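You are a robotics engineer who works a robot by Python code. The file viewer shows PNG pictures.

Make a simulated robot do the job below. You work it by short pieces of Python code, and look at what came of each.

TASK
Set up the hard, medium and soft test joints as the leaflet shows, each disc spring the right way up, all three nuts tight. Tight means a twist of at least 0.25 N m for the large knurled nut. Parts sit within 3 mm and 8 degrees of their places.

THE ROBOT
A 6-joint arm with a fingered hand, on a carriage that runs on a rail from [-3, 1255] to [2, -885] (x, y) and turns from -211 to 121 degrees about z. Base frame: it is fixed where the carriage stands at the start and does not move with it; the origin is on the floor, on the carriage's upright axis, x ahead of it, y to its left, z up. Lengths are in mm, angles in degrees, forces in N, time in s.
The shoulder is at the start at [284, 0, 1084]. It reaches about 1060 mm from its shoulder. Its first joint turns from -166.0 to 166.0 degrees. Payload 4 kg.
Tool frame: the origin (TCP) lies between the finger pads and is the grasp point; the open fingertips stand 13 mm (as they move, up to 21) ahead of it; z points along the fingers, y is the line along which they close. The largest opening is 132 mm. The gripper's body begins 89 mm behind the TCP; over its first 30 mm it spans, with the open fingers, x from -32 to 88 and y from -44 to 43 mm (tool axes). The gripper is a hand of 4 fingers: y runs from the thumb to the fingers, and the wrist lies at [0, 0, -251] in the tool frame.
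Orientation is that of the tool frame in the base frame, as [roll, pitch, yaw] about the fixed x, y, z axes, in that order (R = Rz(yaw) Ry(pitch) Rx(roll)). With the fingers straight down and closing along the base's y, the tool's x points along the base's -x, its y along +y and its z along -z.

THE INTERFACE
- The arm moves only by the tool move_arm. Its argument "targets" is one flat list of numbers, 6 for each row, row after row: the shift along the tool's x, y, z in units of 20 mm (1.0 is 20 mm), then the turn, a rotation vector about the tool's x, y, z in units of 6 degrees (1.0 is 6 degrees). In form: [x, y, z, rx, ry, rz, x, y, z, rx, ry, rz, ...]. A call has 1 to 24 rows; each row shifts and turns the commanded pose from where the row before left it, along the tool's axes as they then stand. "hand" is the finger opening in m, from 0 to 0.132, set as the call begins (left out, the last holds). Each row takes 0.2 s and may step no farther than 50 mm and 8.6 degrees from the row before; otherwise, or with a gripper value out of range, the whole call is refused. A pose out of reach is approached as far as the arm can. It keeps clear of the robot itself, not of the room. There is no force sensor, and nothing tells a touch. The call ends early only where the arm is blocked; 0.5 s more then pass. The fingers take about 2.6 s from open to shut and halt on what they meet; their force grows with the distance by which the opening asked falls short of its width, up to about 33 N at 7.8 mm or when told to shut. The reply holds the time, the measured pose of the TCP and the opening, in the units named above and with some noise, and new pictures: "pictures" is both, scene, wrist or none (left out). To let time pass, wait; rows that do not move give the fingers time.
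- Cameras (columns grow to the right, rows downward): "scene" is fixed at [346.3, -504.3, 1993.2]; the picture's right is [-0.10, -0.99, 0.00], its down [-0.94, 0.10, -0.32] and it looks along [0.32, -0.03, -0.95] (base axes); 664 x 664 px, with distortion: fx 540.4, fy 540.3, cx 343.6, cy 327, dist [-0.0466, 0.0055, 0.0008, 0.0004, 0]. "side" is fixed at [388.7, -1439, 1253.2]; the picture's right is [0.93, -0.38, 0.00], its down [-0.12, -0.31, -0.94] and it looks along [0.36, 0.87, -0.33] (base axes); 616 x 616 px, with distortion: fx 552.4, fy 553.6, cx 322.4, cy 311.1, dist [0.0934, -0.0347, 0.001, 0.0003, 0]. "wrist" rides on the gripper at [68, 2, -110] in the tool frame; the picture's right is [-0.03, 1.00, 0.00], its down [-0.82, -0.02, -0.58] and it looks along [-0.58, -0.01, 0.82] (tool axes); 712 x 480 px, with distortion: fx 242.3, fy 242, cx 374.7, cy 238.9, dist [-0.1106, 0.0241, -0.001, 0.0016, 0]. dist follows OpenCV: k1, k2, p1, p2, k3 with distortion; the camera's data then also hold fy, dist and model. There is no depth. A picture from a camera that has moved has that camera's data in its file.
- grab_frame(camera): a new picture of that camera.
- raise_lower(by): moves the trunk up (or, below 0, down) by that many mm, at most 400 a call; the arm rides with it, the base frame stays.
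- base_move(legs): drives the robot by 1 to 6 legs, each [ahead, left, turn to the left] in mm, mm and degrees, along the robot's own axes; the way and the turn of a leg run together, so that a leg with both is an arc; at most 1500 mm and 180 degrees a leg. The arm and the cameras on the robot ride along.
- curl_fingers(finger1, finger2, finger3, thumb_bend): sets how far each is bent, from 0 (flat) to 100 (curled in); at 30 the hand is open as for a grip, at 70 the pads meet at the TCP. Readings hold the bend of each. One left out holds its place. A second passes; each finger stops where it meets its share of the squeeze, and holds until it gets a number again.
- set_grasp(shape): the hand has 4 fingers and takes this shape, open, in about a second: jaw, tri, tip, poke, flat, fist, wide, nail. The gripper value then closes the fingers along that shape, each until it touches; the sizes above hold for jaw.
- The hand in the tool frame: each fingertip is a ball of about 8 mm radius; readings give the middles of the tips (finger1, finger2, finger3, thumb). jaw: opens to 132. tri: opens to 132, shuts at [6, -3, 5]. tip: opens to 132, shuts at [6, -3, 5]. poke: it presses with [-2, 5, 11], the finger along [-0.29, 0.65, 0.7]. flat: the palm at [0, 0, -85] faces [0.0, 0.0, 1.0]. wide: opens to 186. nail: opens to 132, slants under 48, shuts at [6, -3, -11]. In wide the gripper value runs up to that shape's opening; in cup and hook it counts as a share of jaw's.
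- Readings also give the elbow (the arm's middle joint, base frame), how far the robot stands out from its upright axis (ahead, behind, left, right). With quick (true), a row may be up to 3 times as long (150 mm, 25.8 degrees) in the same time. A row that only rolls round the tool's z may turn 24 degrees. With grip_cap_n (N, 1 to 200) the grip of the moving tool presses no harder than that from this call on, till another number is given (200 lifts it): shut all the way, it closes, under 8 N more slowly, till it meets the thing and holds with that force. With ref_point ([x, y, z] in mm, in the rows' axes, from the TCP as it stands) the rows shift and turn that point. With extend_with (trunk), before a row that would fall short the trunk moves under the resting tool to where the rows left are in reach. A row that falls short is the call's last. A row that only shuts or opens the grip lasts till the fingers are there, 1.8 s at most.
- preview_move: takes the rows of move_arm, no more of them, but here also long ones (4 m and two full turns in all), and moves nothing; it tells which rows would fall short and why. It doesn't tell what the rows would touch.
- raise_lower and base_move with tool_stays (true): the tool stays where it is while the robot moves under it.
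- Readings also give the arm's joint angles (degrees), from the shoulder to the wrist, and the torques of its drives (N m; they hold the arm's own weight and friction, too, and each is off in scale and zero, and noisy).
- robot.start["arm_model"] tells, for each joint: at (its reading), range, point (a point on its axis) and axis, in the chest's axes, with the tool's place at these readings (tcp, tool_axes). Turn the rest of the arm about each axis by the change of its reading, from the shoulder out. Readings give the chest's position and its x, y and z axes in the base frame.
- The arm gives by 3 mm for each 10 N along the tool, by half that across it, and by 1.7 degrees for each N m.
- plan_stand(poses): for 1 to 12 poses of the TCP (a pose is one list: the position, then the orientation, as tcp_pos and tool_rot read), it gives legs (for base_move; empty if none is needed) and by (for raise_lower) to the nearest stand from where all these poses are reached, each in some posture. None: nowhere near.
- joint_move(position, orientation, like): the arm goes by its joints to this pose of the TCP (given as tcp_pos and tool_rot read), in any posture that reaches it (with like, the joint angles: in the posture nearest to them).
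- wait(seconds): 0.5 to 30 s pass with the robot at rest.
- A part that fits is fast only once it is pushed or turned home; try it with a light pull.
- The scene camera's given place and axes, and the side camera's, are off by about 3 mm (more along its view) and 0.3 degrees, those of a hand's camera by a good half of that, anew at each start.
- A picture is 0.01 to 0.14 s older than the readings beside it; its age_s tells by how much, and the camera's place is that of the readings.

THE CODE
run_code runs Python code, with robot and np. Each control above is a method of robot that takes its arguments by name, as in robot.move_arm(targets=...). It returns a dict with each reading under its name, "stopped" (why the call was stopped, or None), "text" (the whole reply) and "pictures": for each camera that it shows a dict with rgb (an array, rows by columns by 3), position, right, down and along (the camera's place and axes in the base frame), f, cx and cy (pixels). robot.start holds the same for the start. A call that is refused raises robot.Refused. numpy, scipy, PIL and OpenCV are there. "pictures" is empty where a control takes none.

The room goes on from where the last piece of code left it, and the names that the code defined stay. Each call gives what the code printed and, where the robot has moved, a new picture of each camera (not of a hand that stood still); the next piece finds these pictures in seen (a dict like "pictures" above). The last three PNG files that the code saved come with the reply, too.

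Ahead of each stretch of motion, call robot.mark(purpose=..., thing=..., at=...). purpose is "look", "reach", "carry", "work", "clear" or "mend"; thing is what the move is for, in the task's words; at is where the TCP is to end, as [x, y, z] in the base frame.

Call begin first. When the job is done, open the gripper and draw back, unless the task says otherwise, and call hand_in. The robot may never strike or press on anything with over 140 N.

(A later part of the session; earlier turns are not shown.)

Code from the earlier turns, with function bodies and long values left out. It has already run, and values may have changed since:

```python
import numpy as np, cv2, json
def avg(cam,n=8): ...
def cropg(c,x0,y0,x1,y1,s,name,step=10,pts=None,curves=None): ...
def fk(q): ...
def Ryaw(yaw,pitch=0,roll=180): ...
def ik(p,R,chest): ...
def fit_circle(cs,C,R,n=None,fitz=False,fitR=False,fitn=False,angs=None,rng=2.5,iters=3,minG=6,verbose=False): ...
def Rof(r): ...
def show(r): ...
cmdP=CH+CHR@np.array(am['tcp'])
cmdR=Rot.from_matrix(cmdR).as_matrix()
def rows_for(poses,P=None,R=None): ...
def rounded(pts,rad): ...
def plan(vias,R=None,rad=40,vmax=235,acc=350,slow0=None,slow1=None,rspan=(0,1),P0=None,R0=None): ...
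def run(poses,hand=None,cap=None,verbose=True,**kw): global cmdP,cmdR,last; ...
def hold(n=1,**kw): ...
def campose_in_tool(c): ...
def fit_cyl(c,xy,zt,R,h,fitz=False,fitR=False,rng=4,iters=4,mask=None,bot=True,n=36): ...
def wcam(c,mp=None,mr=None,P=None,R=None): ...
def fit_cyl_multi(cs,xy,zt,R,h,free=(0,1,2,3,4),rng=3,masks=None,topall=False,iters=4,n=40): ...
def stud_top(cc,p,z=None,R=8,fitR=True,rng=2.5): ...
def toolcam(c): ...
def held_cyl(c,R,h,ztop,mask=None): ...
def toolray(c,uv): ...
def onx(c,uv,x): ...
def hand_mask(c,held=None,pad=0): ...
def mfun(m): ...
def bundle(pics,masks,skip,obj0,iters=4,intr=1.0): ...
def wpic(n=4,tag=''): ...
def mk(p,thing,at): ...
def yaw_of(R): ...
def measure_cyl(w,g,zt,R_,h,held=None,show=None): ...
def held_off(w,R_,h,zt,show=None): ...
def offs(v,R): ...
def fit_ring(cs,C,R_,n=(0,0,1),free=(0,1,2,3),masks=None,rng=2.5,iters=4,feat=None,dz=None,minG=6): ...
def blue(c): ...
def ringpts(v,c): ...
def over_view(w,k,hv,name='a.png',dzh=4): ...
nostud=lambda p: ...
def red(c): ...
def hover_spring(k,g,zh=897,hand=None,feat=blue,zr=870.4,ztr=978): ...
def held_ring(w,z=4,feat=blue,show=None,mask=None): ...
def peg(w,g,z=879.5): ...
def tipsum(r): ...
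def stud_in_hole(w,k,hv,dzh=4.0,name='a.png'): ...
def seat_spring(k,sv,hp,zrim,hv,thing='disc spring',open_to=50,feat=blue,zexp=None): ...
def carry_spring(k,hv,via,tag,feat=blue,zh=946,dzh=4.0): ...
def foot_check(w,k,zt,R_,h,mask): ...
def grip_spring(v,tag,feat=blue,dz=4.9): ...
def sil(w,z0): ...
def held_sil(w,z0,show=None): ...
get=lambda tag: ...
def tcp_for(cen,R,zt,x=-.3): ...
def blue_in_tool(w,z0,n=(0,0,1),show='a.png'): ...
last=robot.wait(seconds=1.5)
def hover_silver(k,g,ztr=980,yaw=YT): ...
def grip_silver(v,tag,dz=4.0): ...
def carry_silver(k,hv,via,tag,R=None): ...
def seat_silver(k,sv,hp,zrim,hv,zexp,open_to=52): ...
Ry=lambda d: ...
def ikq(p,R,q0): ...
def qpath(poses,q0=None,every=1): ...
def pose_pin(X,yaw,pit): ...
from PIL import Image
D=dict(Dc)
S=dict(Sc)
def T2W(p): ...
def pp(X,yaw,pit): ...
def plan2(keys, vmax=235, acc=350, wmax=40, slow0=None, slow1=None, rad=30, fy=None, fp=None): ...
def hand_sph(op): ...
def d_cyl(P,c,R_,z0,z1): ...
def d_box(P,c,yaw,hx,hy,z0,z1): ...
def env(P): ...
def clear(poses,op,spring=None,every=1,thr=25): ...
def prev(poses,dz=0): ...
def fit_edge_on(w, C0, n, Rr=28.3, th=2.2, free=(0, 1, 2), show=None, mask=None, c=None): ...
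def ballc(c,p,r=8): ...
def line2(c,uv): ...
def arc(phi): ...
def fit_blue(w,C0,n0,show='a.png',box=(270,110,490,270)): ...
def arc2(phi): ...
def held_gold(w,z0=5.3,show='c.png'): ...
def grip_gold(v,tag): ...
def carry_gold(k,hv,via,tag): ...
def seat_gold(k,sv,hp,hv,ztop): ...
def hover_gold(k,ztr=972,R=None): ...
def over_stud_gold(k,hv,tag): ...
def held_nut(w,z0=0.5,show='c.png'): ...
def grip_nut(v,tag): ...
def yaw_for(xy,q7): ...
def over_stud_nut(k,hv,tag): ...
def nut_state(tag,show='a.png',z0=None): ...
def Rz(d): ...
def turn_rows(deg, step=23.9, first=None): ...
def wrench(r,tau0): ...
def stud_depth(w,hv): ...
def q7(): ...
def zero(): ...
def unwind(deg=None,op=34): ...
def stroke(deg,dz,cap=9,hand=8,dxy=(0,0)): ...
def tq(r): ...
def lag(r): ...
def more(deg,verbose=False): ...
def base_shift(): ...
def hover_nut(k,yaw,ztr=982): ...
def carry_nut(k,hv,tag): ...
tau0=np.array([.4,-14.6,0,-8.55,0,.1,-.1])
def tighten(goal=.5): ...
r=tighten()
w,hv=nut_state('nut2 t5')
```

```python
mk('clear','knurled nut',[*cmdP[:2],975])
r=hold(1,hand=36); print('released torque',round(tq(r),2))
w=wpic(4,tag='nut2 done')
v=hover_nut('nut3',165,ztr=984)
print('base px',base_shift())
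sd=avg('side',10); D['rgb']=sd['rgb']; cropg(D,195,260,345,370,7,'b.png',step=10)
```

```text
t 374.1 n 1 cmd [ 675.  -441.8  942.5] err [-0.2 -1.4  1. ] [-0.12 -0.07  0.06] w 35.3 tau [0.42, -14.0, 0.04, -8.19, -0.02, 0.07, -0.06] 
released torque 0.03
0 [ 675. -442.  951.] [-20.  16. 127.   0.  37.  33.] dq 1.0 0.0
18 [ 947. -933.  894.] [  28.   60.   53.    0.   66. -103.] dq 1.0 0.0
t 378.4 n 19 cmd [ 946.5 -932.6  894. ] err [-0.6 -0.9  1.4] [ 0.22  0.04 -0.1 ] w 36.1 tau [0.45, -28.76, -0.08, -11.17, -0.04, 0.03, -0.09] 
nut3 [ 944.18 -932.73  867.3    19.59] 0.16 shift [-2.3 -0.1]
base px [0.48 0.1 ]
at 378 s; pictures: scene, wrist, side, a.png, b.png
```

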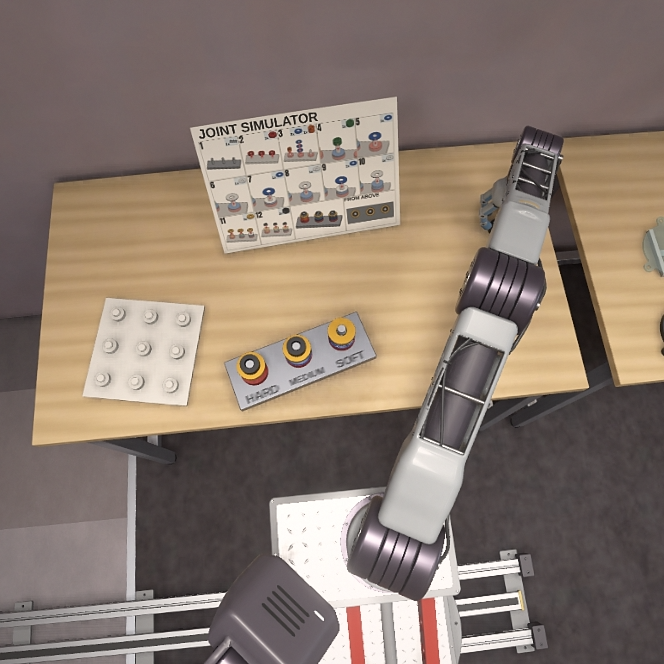

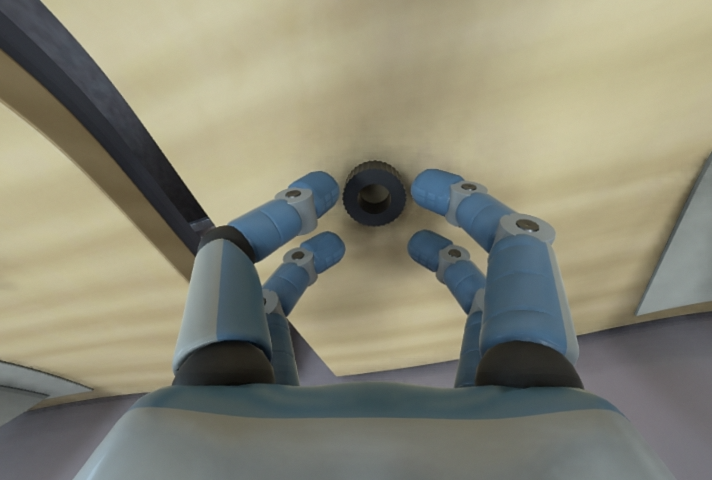

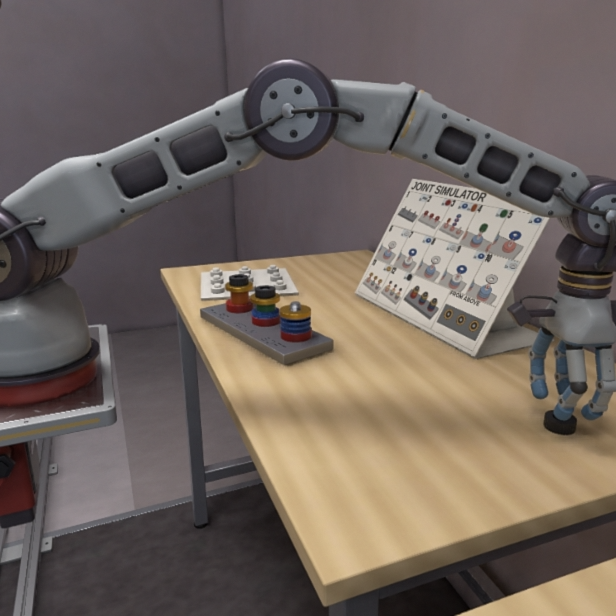

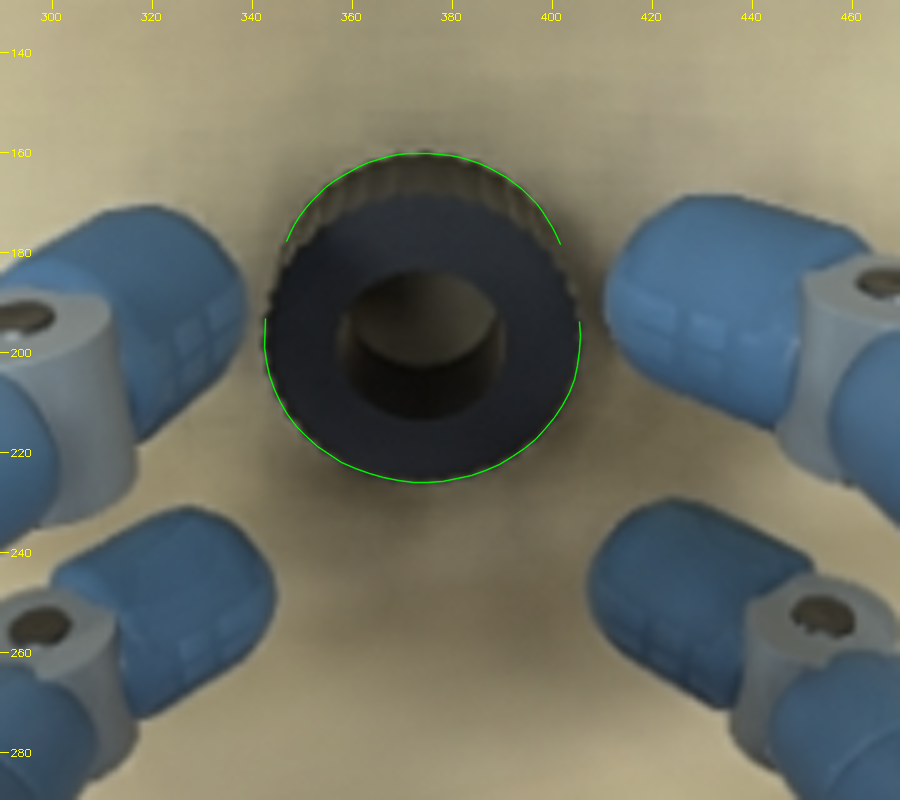

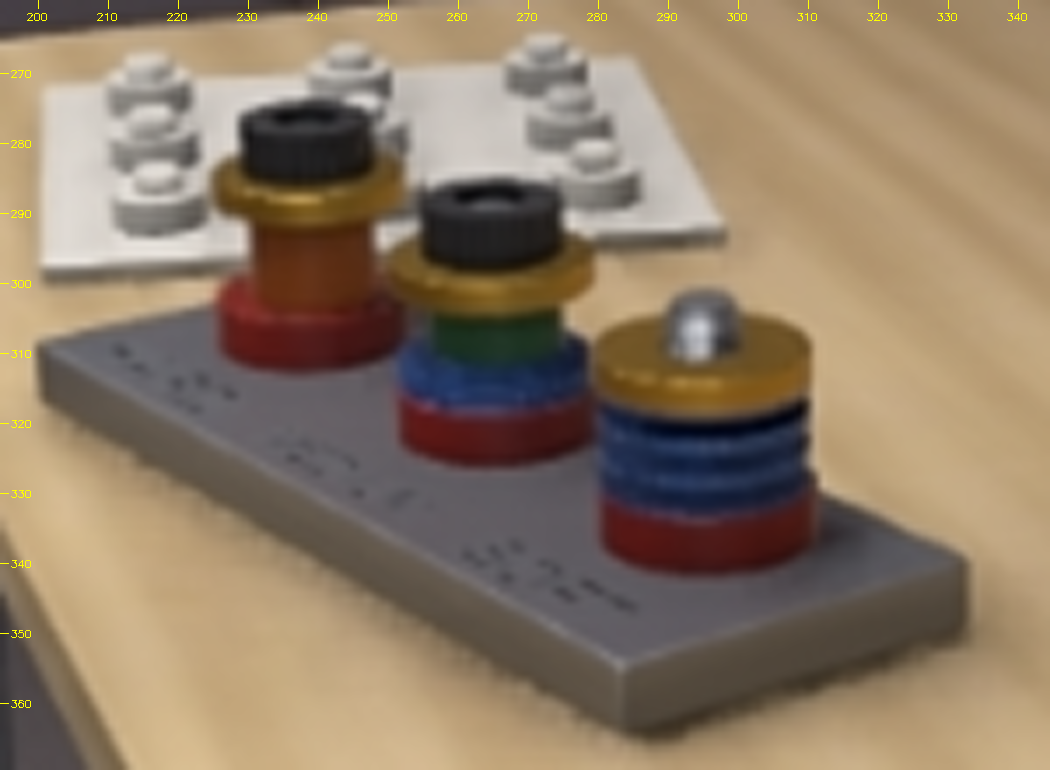

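```python
p=v[:2]-offs(np.array([.5,.1,0]),cmdR)[:2]
r=run(plan([[*p,882],[*p,867.6]],rad=6,vmax=55))
r=hold(1,hand=8,cap=8.5); w=wpic(3,tag='nut3 grip'); hv=held_nut(w)
t=np.array(r['fingertips']); assert 13<t[0,1]-t[3,1]-16<22 and 13<t[1,1]-t[2,1]-16<22 and np.abs(hv).max()<2.5
hv,sv,hp=carry_nut('S',hv,'nut3')
```

```text
t 379.3 n 3 cmd [ 943.7 -932.7  867.6] err [0.1 0.2 0. ] [ 0.25  0.14 -0.2 ] w 36.1 tau [0.31, -28.84, 0.01, -10.96, -0.02, 0.03, -0.13] 
t 380.4 n 1 cmd [ 943.7 -932.7  867.6] err [ 0.1  0.2 -0.3] [ 0.22  0.04 -0.2 ] w 21.6 tau [0.55, -29.6, -0.02, -12.24, 0.0, 0.13, -0.02] 
held nut [ 0.63 -0.32  0.39] 0.13 near 17.4 far 18.7 w 21.6 bend [65.0, 65.0, 64.0, 64.0]
0 [ 944. -933.  872.] [  28.   61.   55.    0.   64. -103.] dq 0.0 0.0
20 [ 702. -539.  958.] [  -6.   16.  126.    0.   38. -166.] dq 1.0 0.0
t 385.1 n 21 cmd [ 702.5 -538.8  958. ] err [-1.  -1.1  1.1] [-0.08  0.11 -0.07] w 22.3 tau [0.55, -14.09, 0.04, -8.91, 0.04, 0.06, -0.16] 
[-6.1, 16.0, 0.0, 125.9, -0.1, 38.1, -165.6]
held nut [ 0.86 -0.11  0.07] 0.13 near 15.9 far 17.6 w 22.3 bend [65.0, 65.0, 65.0, 63.0]
stud [ 703.43 -538.34] 0.1 30 washer [ 701.79 -538.69] 0.51 hole at [ 702.73 -537.93  958.07]
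at 385 s; pictures: scene, wrist, side, c.png, a.png
```

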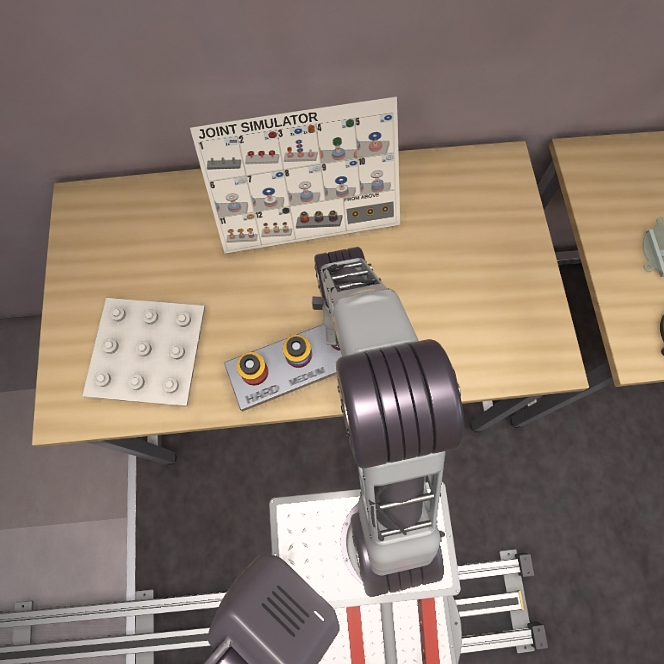

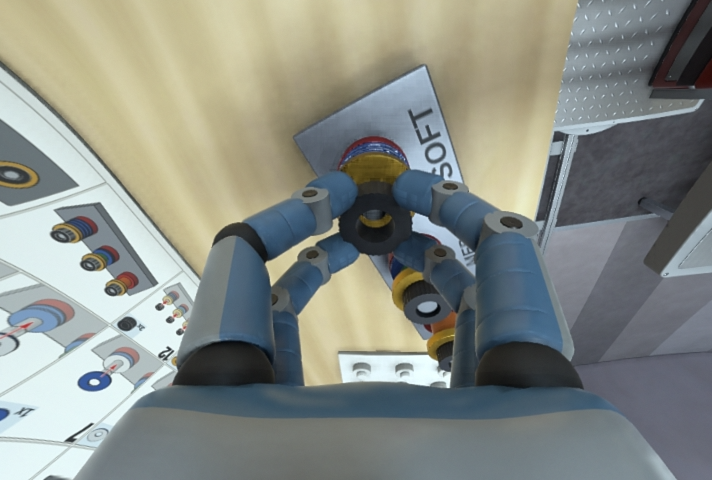

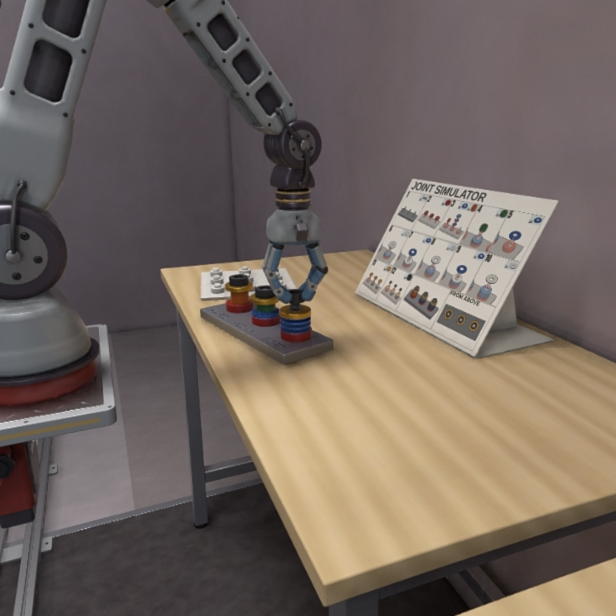

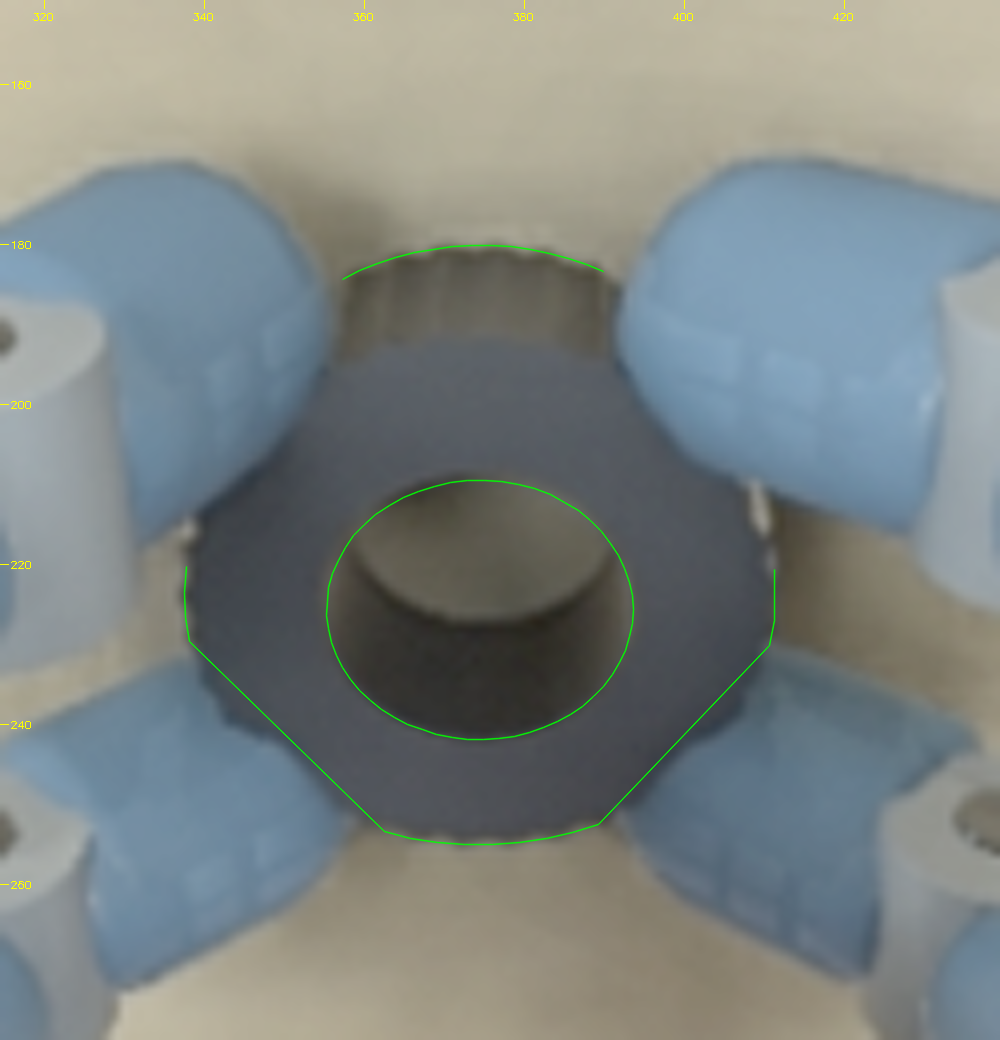

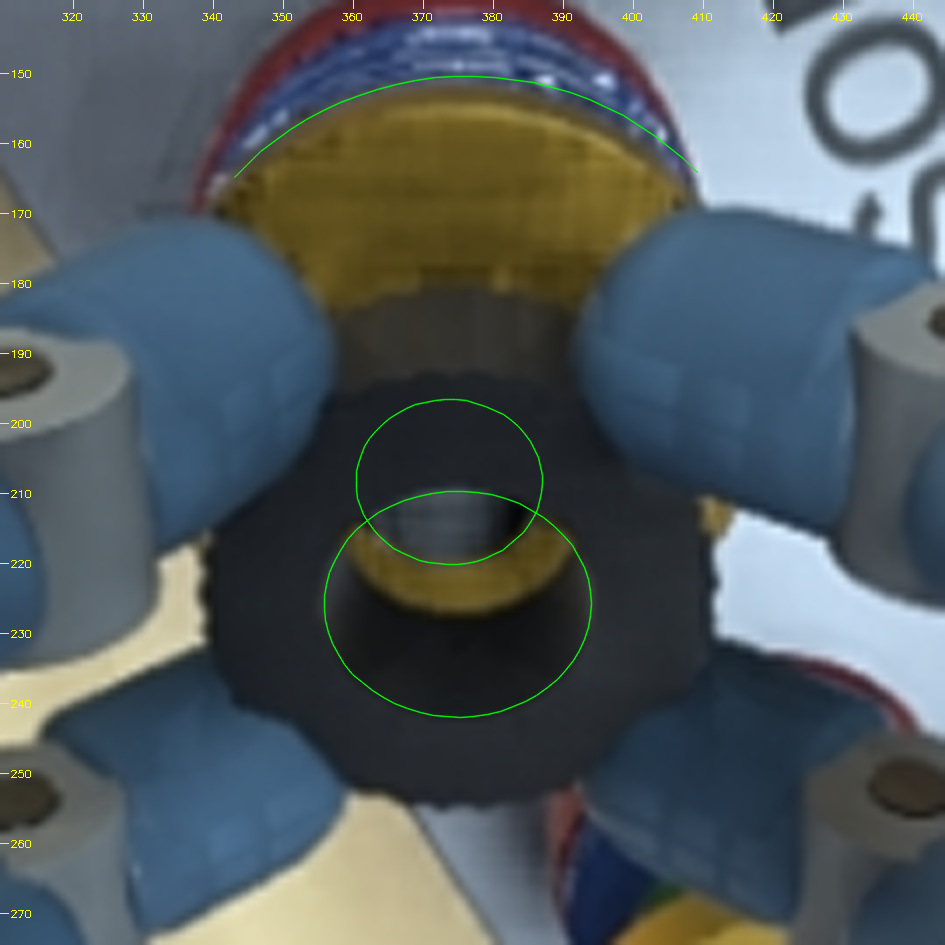

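```python
tau0=np.array([.4,-14.6,0,-8.5,0,.08,-.1])
t2=cmdP[:2]+(np.array([703.2,-538.05])-hp[:2])
r=run(plan([[*t2,956.8],[*t2,948.7]],rad=1,vmax=16)); F=wrench(r,tau0); print(F.round(1))
w,hv=nut_state('nut3 down',show='b.png'); d=stud_depth(w,hv); print(d)
assert d[0]<11.3 and np.abs(F).max()<6
ax_=cmdP[:2]+offs(hv,cmdR)[:2]*.8+F[:2]*.18; print(ax_)
mk('work','knurled nut',[*ax_,942.5])
r=run(turn_rows(332,first=[*ax_,947.2])); print(r['joint angles'],wrench(r,tau0).round(1),tq(r))
w,hv=nut_state('nut3 t1'); print(stud_depth(w,hv))
```

```text
t 386.4 n 4 cmd [ 703.  -538.9  948.7] err [-0.8  0.5  0.8] [-0.08  0.11 -0.07] w 18.9 tau [1.17, -14.67, 0.3, -8.85, -0.42, 0.01, -0.01] 
[-0.5  2.5 -0.3]
held nut [ 0.9   0.04 -0.77] 0.14 near 12.6 far 14.1 w 18.9 bend [67.0, 66.0, 66.0, 65.0]
(np.float64(9.7), np.float64(33.9))
[ 702.93943262 -537.72889137]
t 389.8 n 15 cmd [ 702.9 -537.7  947.2] err [-1.6 -1.8 -0.5] [0.09 0.03 0.13] w 19.4 tau [-0.11, -15.1, 0.0, -10.54, -0.06, 0.04, -0.05] 
[-6.1, 17.2, 0.0, 126.3, 0.1, 36.4, 166.0] [-0.3 -0.  -3.2] 0.039999999999999994
held nut [ 0.61 -0.06 -0.33] 0.2 near 12.6 far 14.0 w 19.4 bend [67.0, 66.0, 66.0, 65.0]
(np.float64(8.65), np.float64(27.7))
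at 390 s; pictures: scene, wrist, side, b.png, a.png
```

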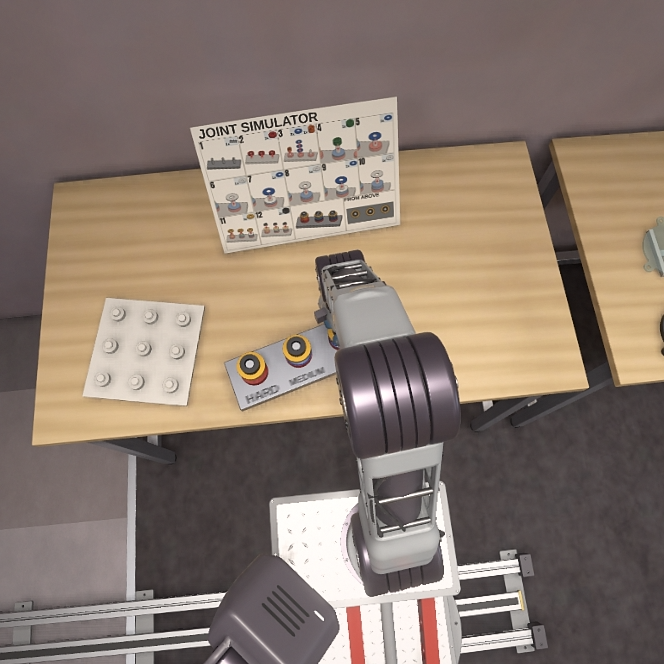

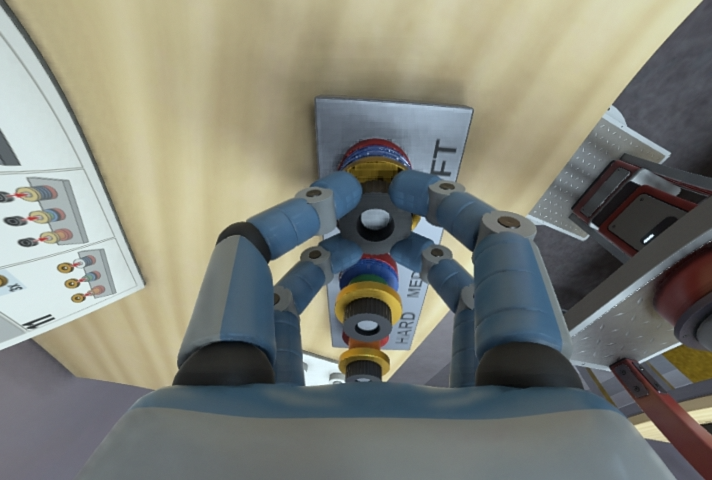

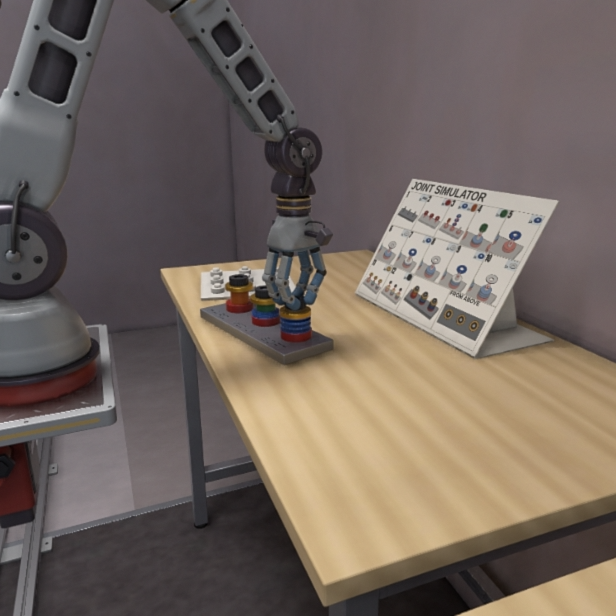

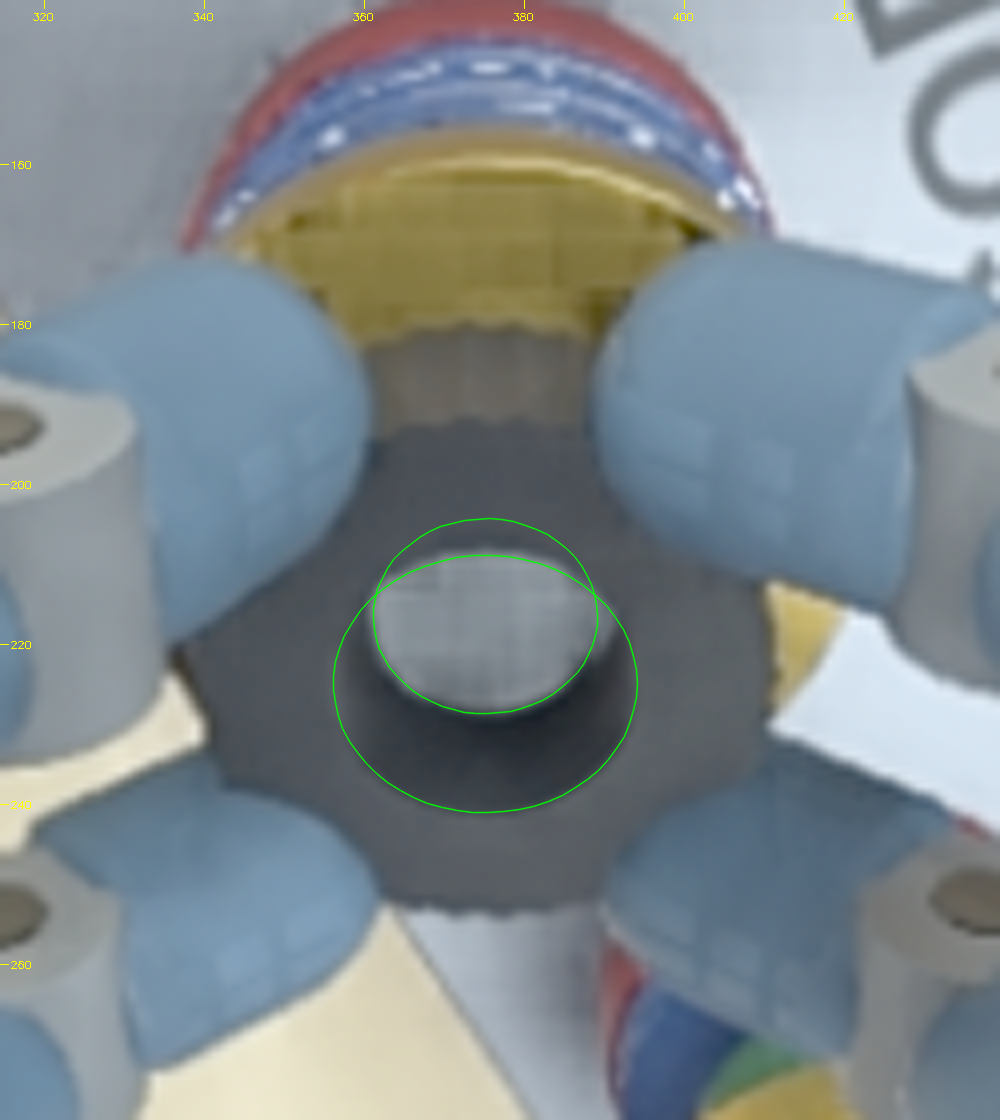

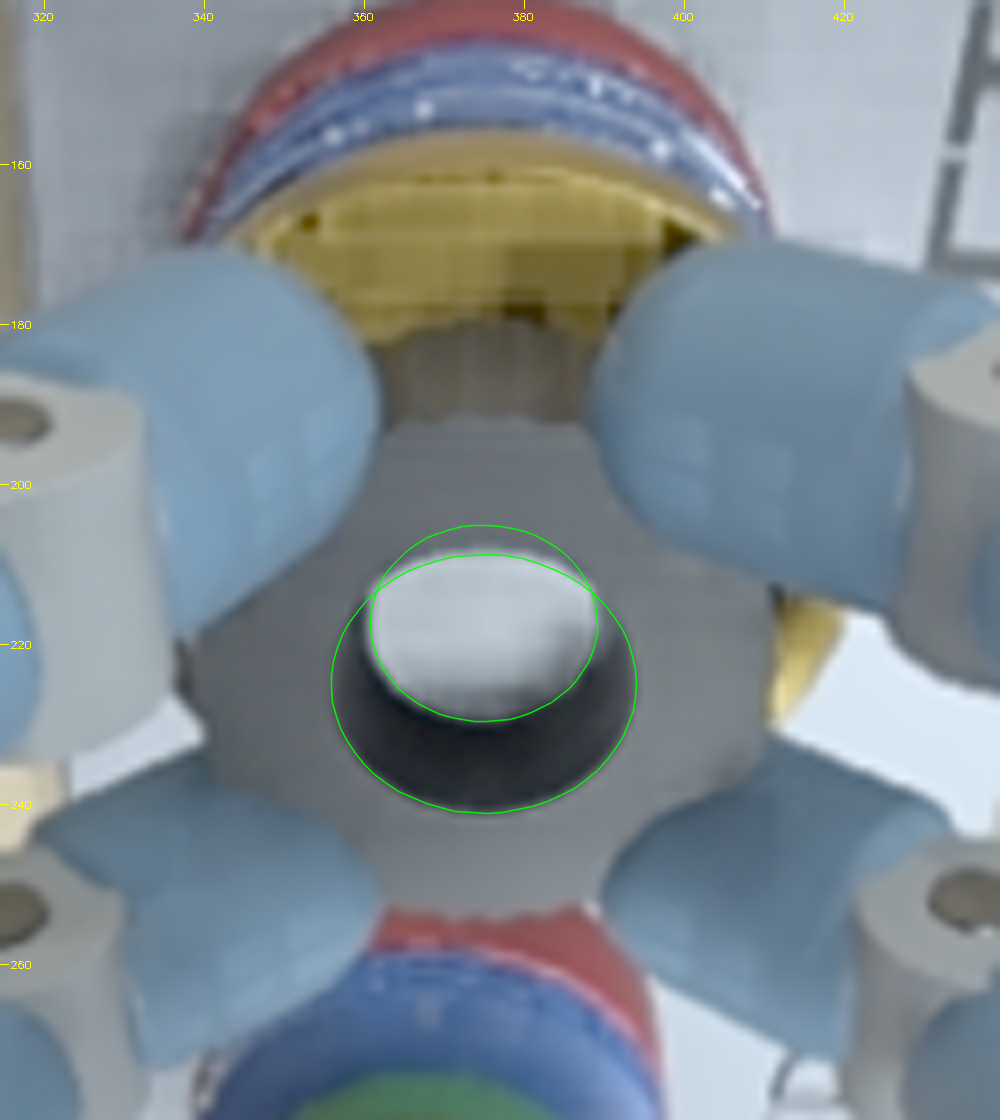

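```python
dprev=8.65
for i in range(3):
    unwind(); r=stroke(332,1.4); w,hv=nut_state('nut3 t%d'%(i+2)); d=stud_depth(w,hv); print('depth',d,'torque',round(tq(r),2))
    if tq(r)>.16 or d[0]<5.2 or dprev-d[0]<.7: break
    dprev=d[0]
```

```text
t 394.1 n 15 cmd [ 702.9 -537.7  947.2] err [-1.1 -1.7  0.5] [-0.    0.    0.13] w 35.7 tau [0.17, -13.91, 0.0, -8.83, -0.06, 0.09, -0.08] 
t 398.4 n 16 cmd [ 702.9 -537.7  945.8] err [-0.6 -1.2  1.1] [ 0.07 -0.19 -0.17] w 22.8 tau [-0.28, -15.32, 0.14, -9.92, -0.1, 0.08, -0.1] 
   q7 166.4 F [-0.1  0.1 -3. ]
held nut [ 0.23 -0.28  0.08] 0.22 near 16.8 far 18.0 w 22.8 bend [66.0, 65.0, 65.0, 63.0]
depth (np.float64(7.25), np.float64(45.6)) torque -0.01
t 402.7 n 15 cmd [ 702.9 -537.7  945.8] err [-0.1 -0.8  1. ] [0.21 0.07 0.13] w 33.5 tau [1.1, -14.09, -0.33, -8.65, 0.02, 0.05, -0.1] 
t 407.2 n 16 cmd [ 702.9 -537.7  944.4] err [ 0.6 -0.3  0.5] [-0.09 -0.03 -0.07] w 18.1 tau [0.24, -15.3, -0.12, -9.79, -0.12, 0.19, -0.1] 
   q7 166.0 F [ 0.3  0.5 -3.1]
held nut [0.06 0.14 0.06] 0.17 near 16.6 far 15.9 w 18.1 bend [65.0, 65.0, 65.0, 65.0]
depth (np.float64(5.85), np.float64(66.3)) torque -0.01
t 411.5 n 15 cmd [ 702.9 -537.7  944.4] err [ 0.5 -0.7  0.5] [0.32 0.16 0.03] w 35.9 tau [0.23, -14.2, -0.23, -8.71, -0.1, 0.03, -0.02] 
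t 415.8 n 16 cmd [ 702.9 -537.7  943. ] err [ 0.6 -0.4  0.6] [ 0.13 -0.06  0.23] w 19.5 tau [0.71, -14.11, -0.17, -8.39, 0.09, 0.09, -0.11] 
   q7 165.4 F [ 0.  -0.3  0.9]
held nut [ 0.33  0.18 -0.22] 0.17 near 16.4 far 16.5 w 19.5 bend [65.0, 65.0, 65.0, 64.0]
depth (np.float64(4.4), np.float64(82.3)) torque -0.02
at 416 s; pictures: scene, wrist, side, a.png
```

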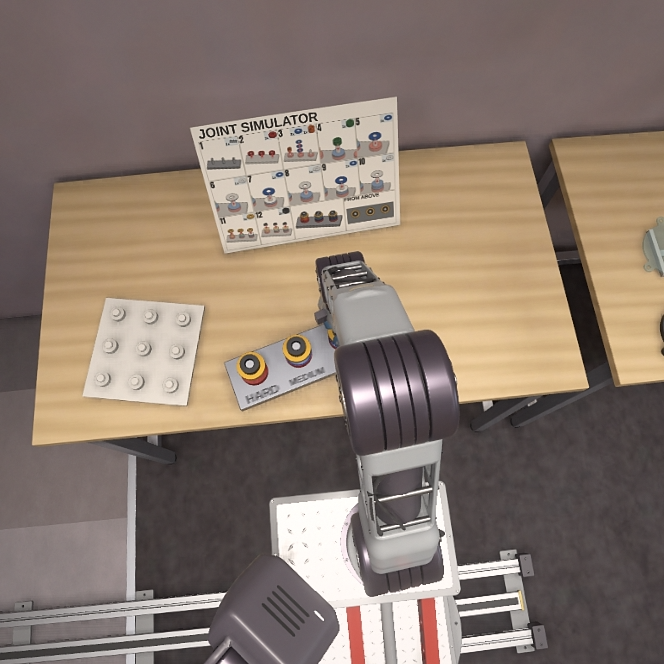

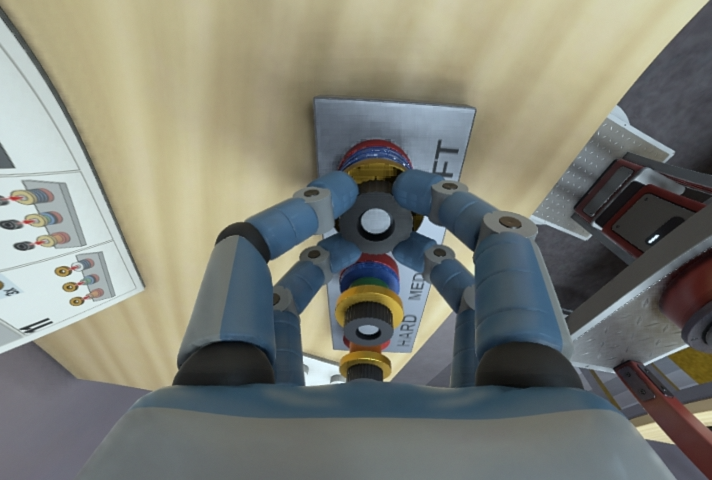

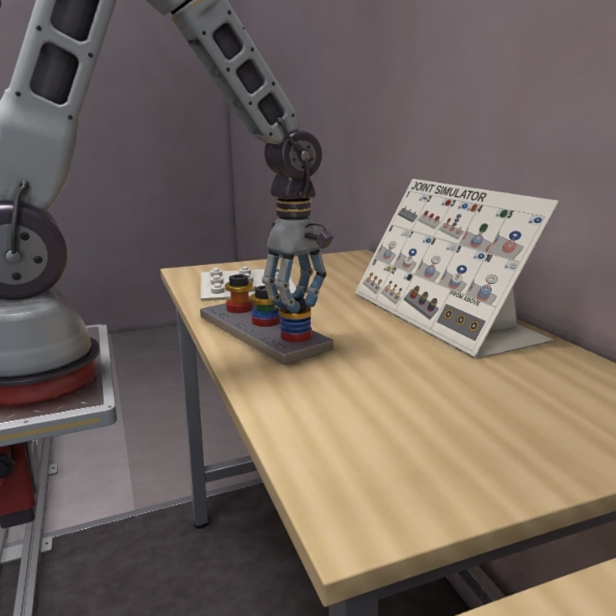

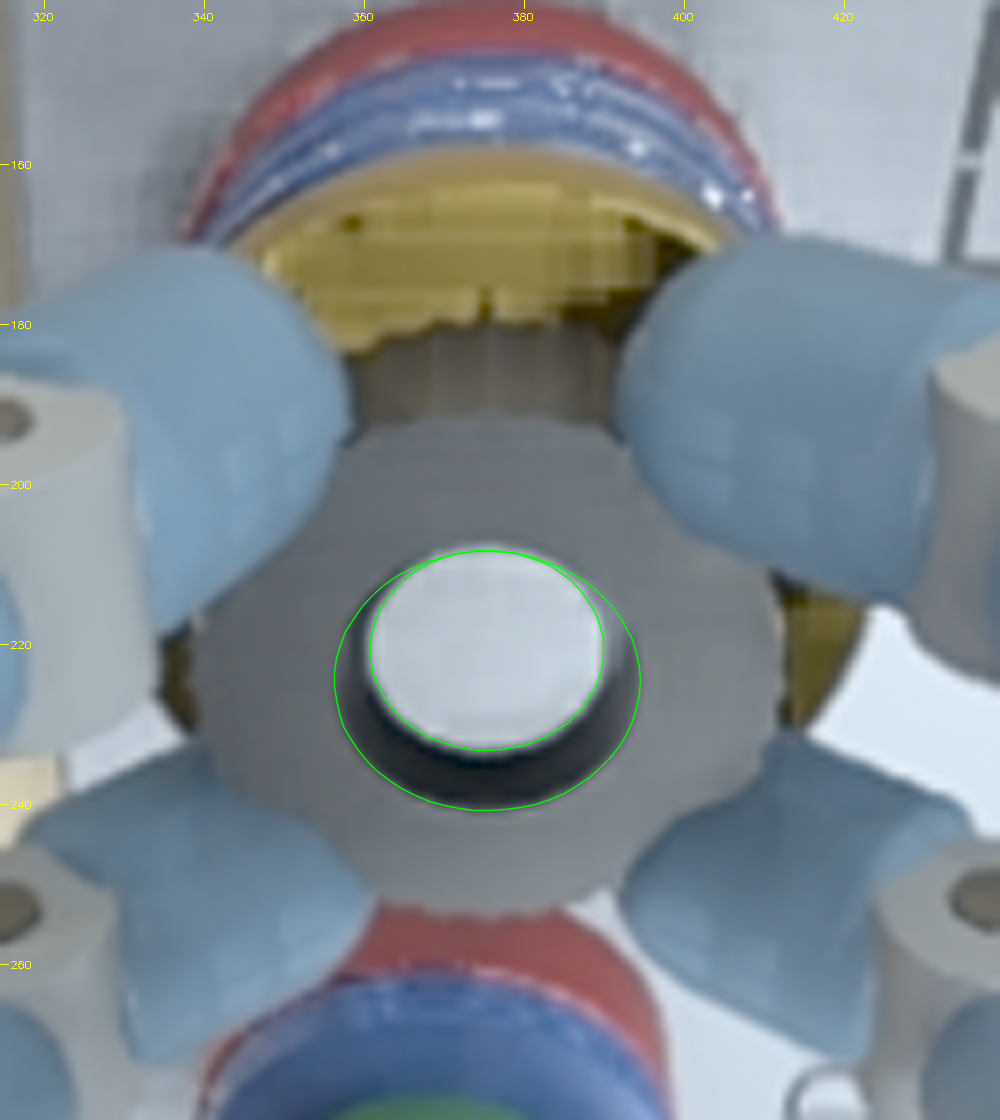

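```python
unwind(); r=stroke(127,0.6,cap=14,hand=5); print(round(tq(r),2))
r=tighten()
w,hv=nut_state('nut3 t5'); print(stud_depth(w,hv),r['fingertips'])
```

```text
t 420.1 n 15 cmd [ 702.9 -537.7  943. ] err [ 0.1 -0.2  1. ] [0.01 0.1  0.13] w 36.3 tau [-0.22, -14.95, -0.09, -8.13, -0.09, -0.02, -0.09] 
t 422.6 n 7 cmd [ 702.9 -537.7  942.4] err [-0.   0.3 -0.4] [-0.21  0.07  0.33] w 21.7 tau [0.67, -15.49, -0.2, -9.37, 0.26, 0.14, -0.03] 
   q7 -38.6 F [ 0.3 -1.1 -2.7]
0.06
   q7 -14.8 torque 0.19 lag 0.13 w 21.8 F [ 0.3 -1.1 -2.6]
   q7 9.2 torque 0.35 lag 0.03 w 21.6 F [-0.4 -1.1 -3.1]
   q7 22.6 torque 0.53 lag 0.73 w 21.5 F [-0.2 -1.9 -2.6]
held nut [0.14 0.02 0.32] 0.26 near 15.4 far 14.5 w 21.5 bend [66.0, 65.0, 66.0, 64.0]
(np.float64(3.4), np.float64(130.9)) [[18.1, 15.4, 4.4], [-17.7, 15.3, 3.5], [-18.8, -15.2, 4.4], [19.1, -16.0, 4.7]]
at 425 s; pictures: scene, wrist, side, a.png
```

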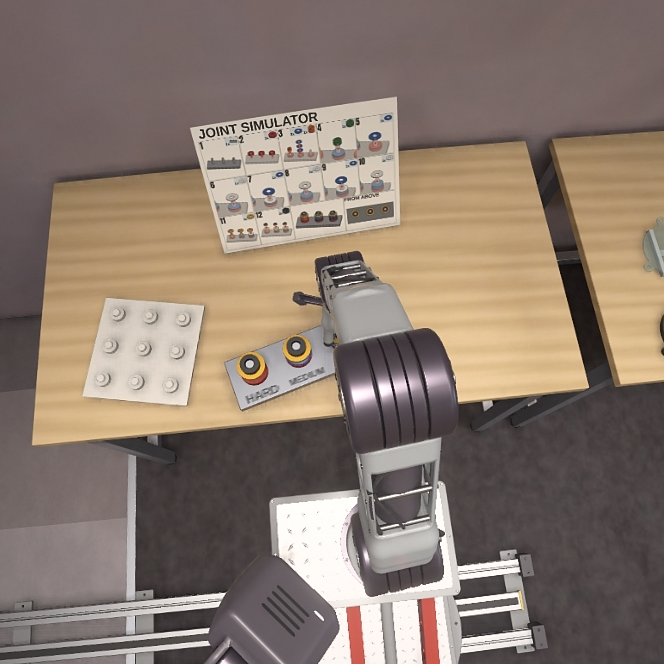

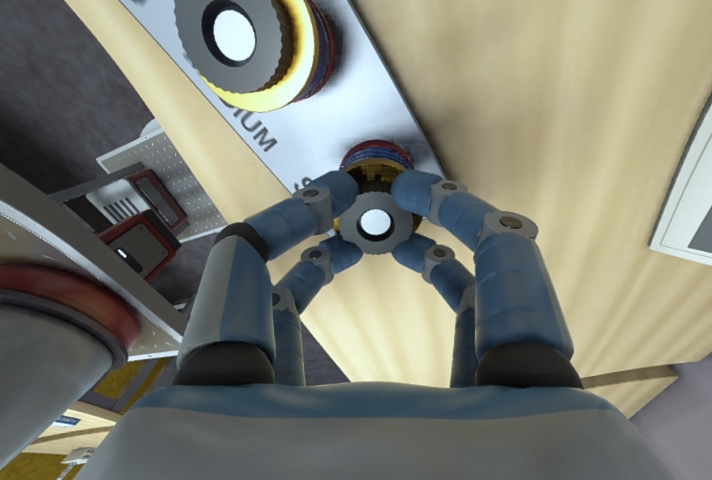

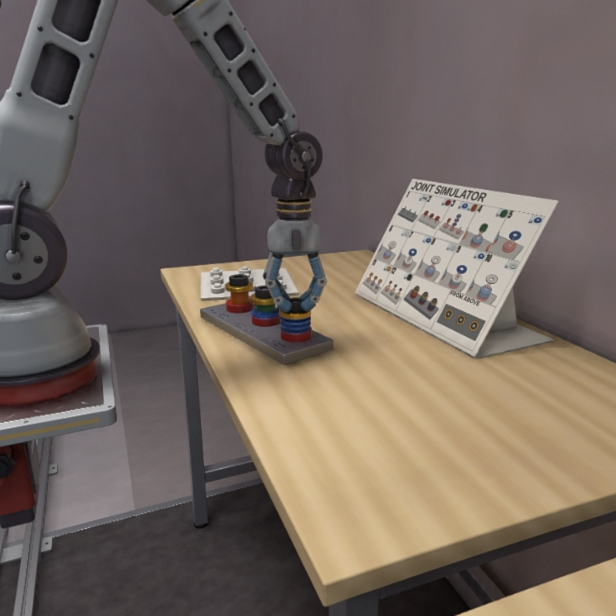

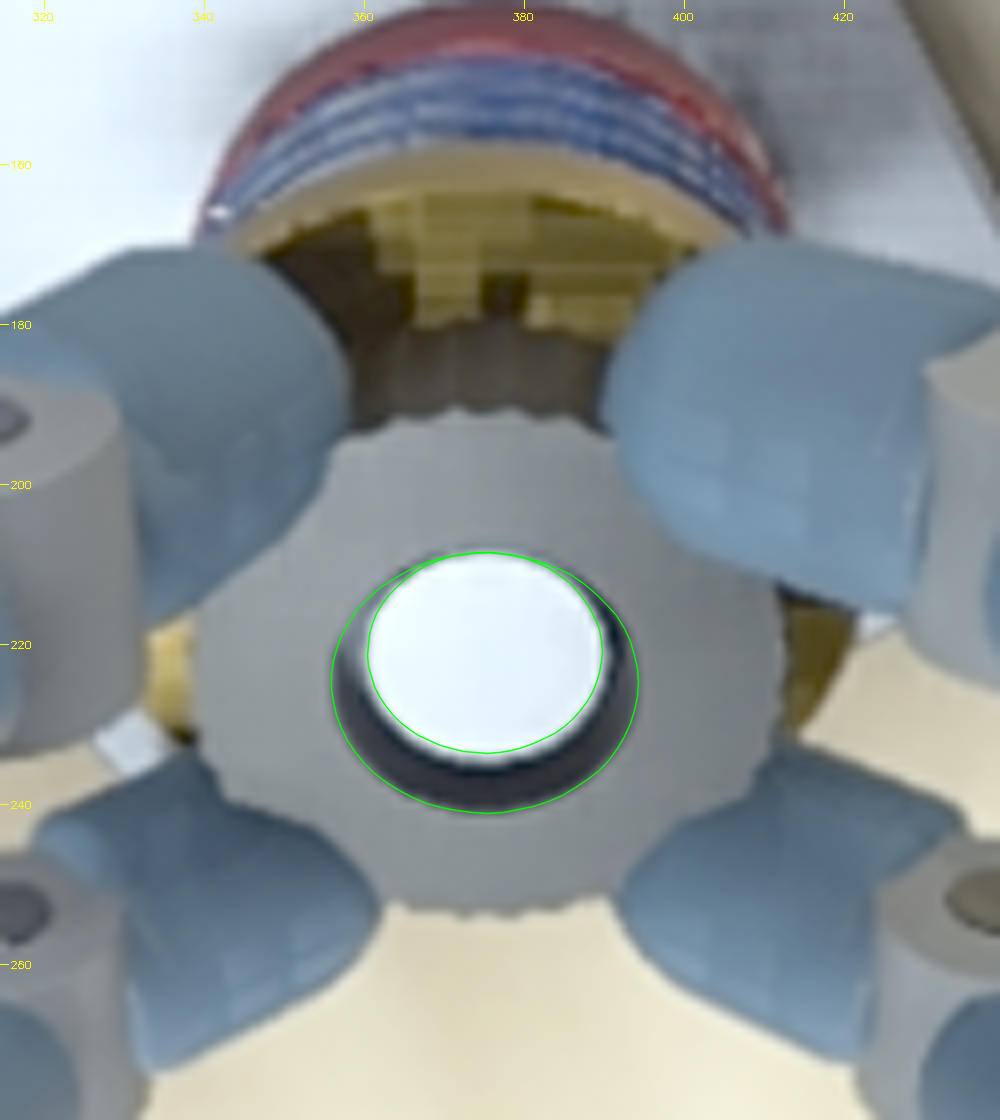

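```python
r=more(8)
mk('clear','knurled nut',[650,-720,1030])
r=hold(1,hand=44); print('released torque',round(tq(r),2))
w=wpic(4,tag='nut3 done')
ps=plan([[*cmdP[:2],1010],[650,-720,1030]],rad=[45]); print(prev(ps))
r=run(ps,hand=60)
sd=avg('side',12); sc=avg('scene',12); D['rgb']=sd['rgb']; S['rgb']=sc['rgb']
cropg(D,195,260,345,370,8,'a.png',step=0); cropg(S,210,295,390,420,7,'b.png',step=0)
w=wpic(6,tag='final'); Image.fromarray(w['rgb']).resize((1424,960),Image.LANCZOS).save('c.png')
```

```text
q7 30.1 torque 0.75 lag 1.23 w 21.5 F [-0.3 -2.  -2.5]
t 426.6 n 1 cmd [ 702.9 -537.7  942.4] err [ 0.6 -1.1  1.5] [-0.09  0.04  0.13] w 44.8 tau [0.46, -13.72, 0.32, -8.37, 0.01, 0.12, -0.09] 
released torque 0.0
every row is in reach
t 428.8 n 9 cmd [ 650. -720. 1030.] err [ 0.1 -0.7  2.1] [ 0.   -0.    0.13] w 59.5 tau [0.11, -10.42, 0.07, -10.58, -0.05, 0.06, -0.08]
at 429 s; pictures: scene, wrist, side, a.png, b.png, c.png
```

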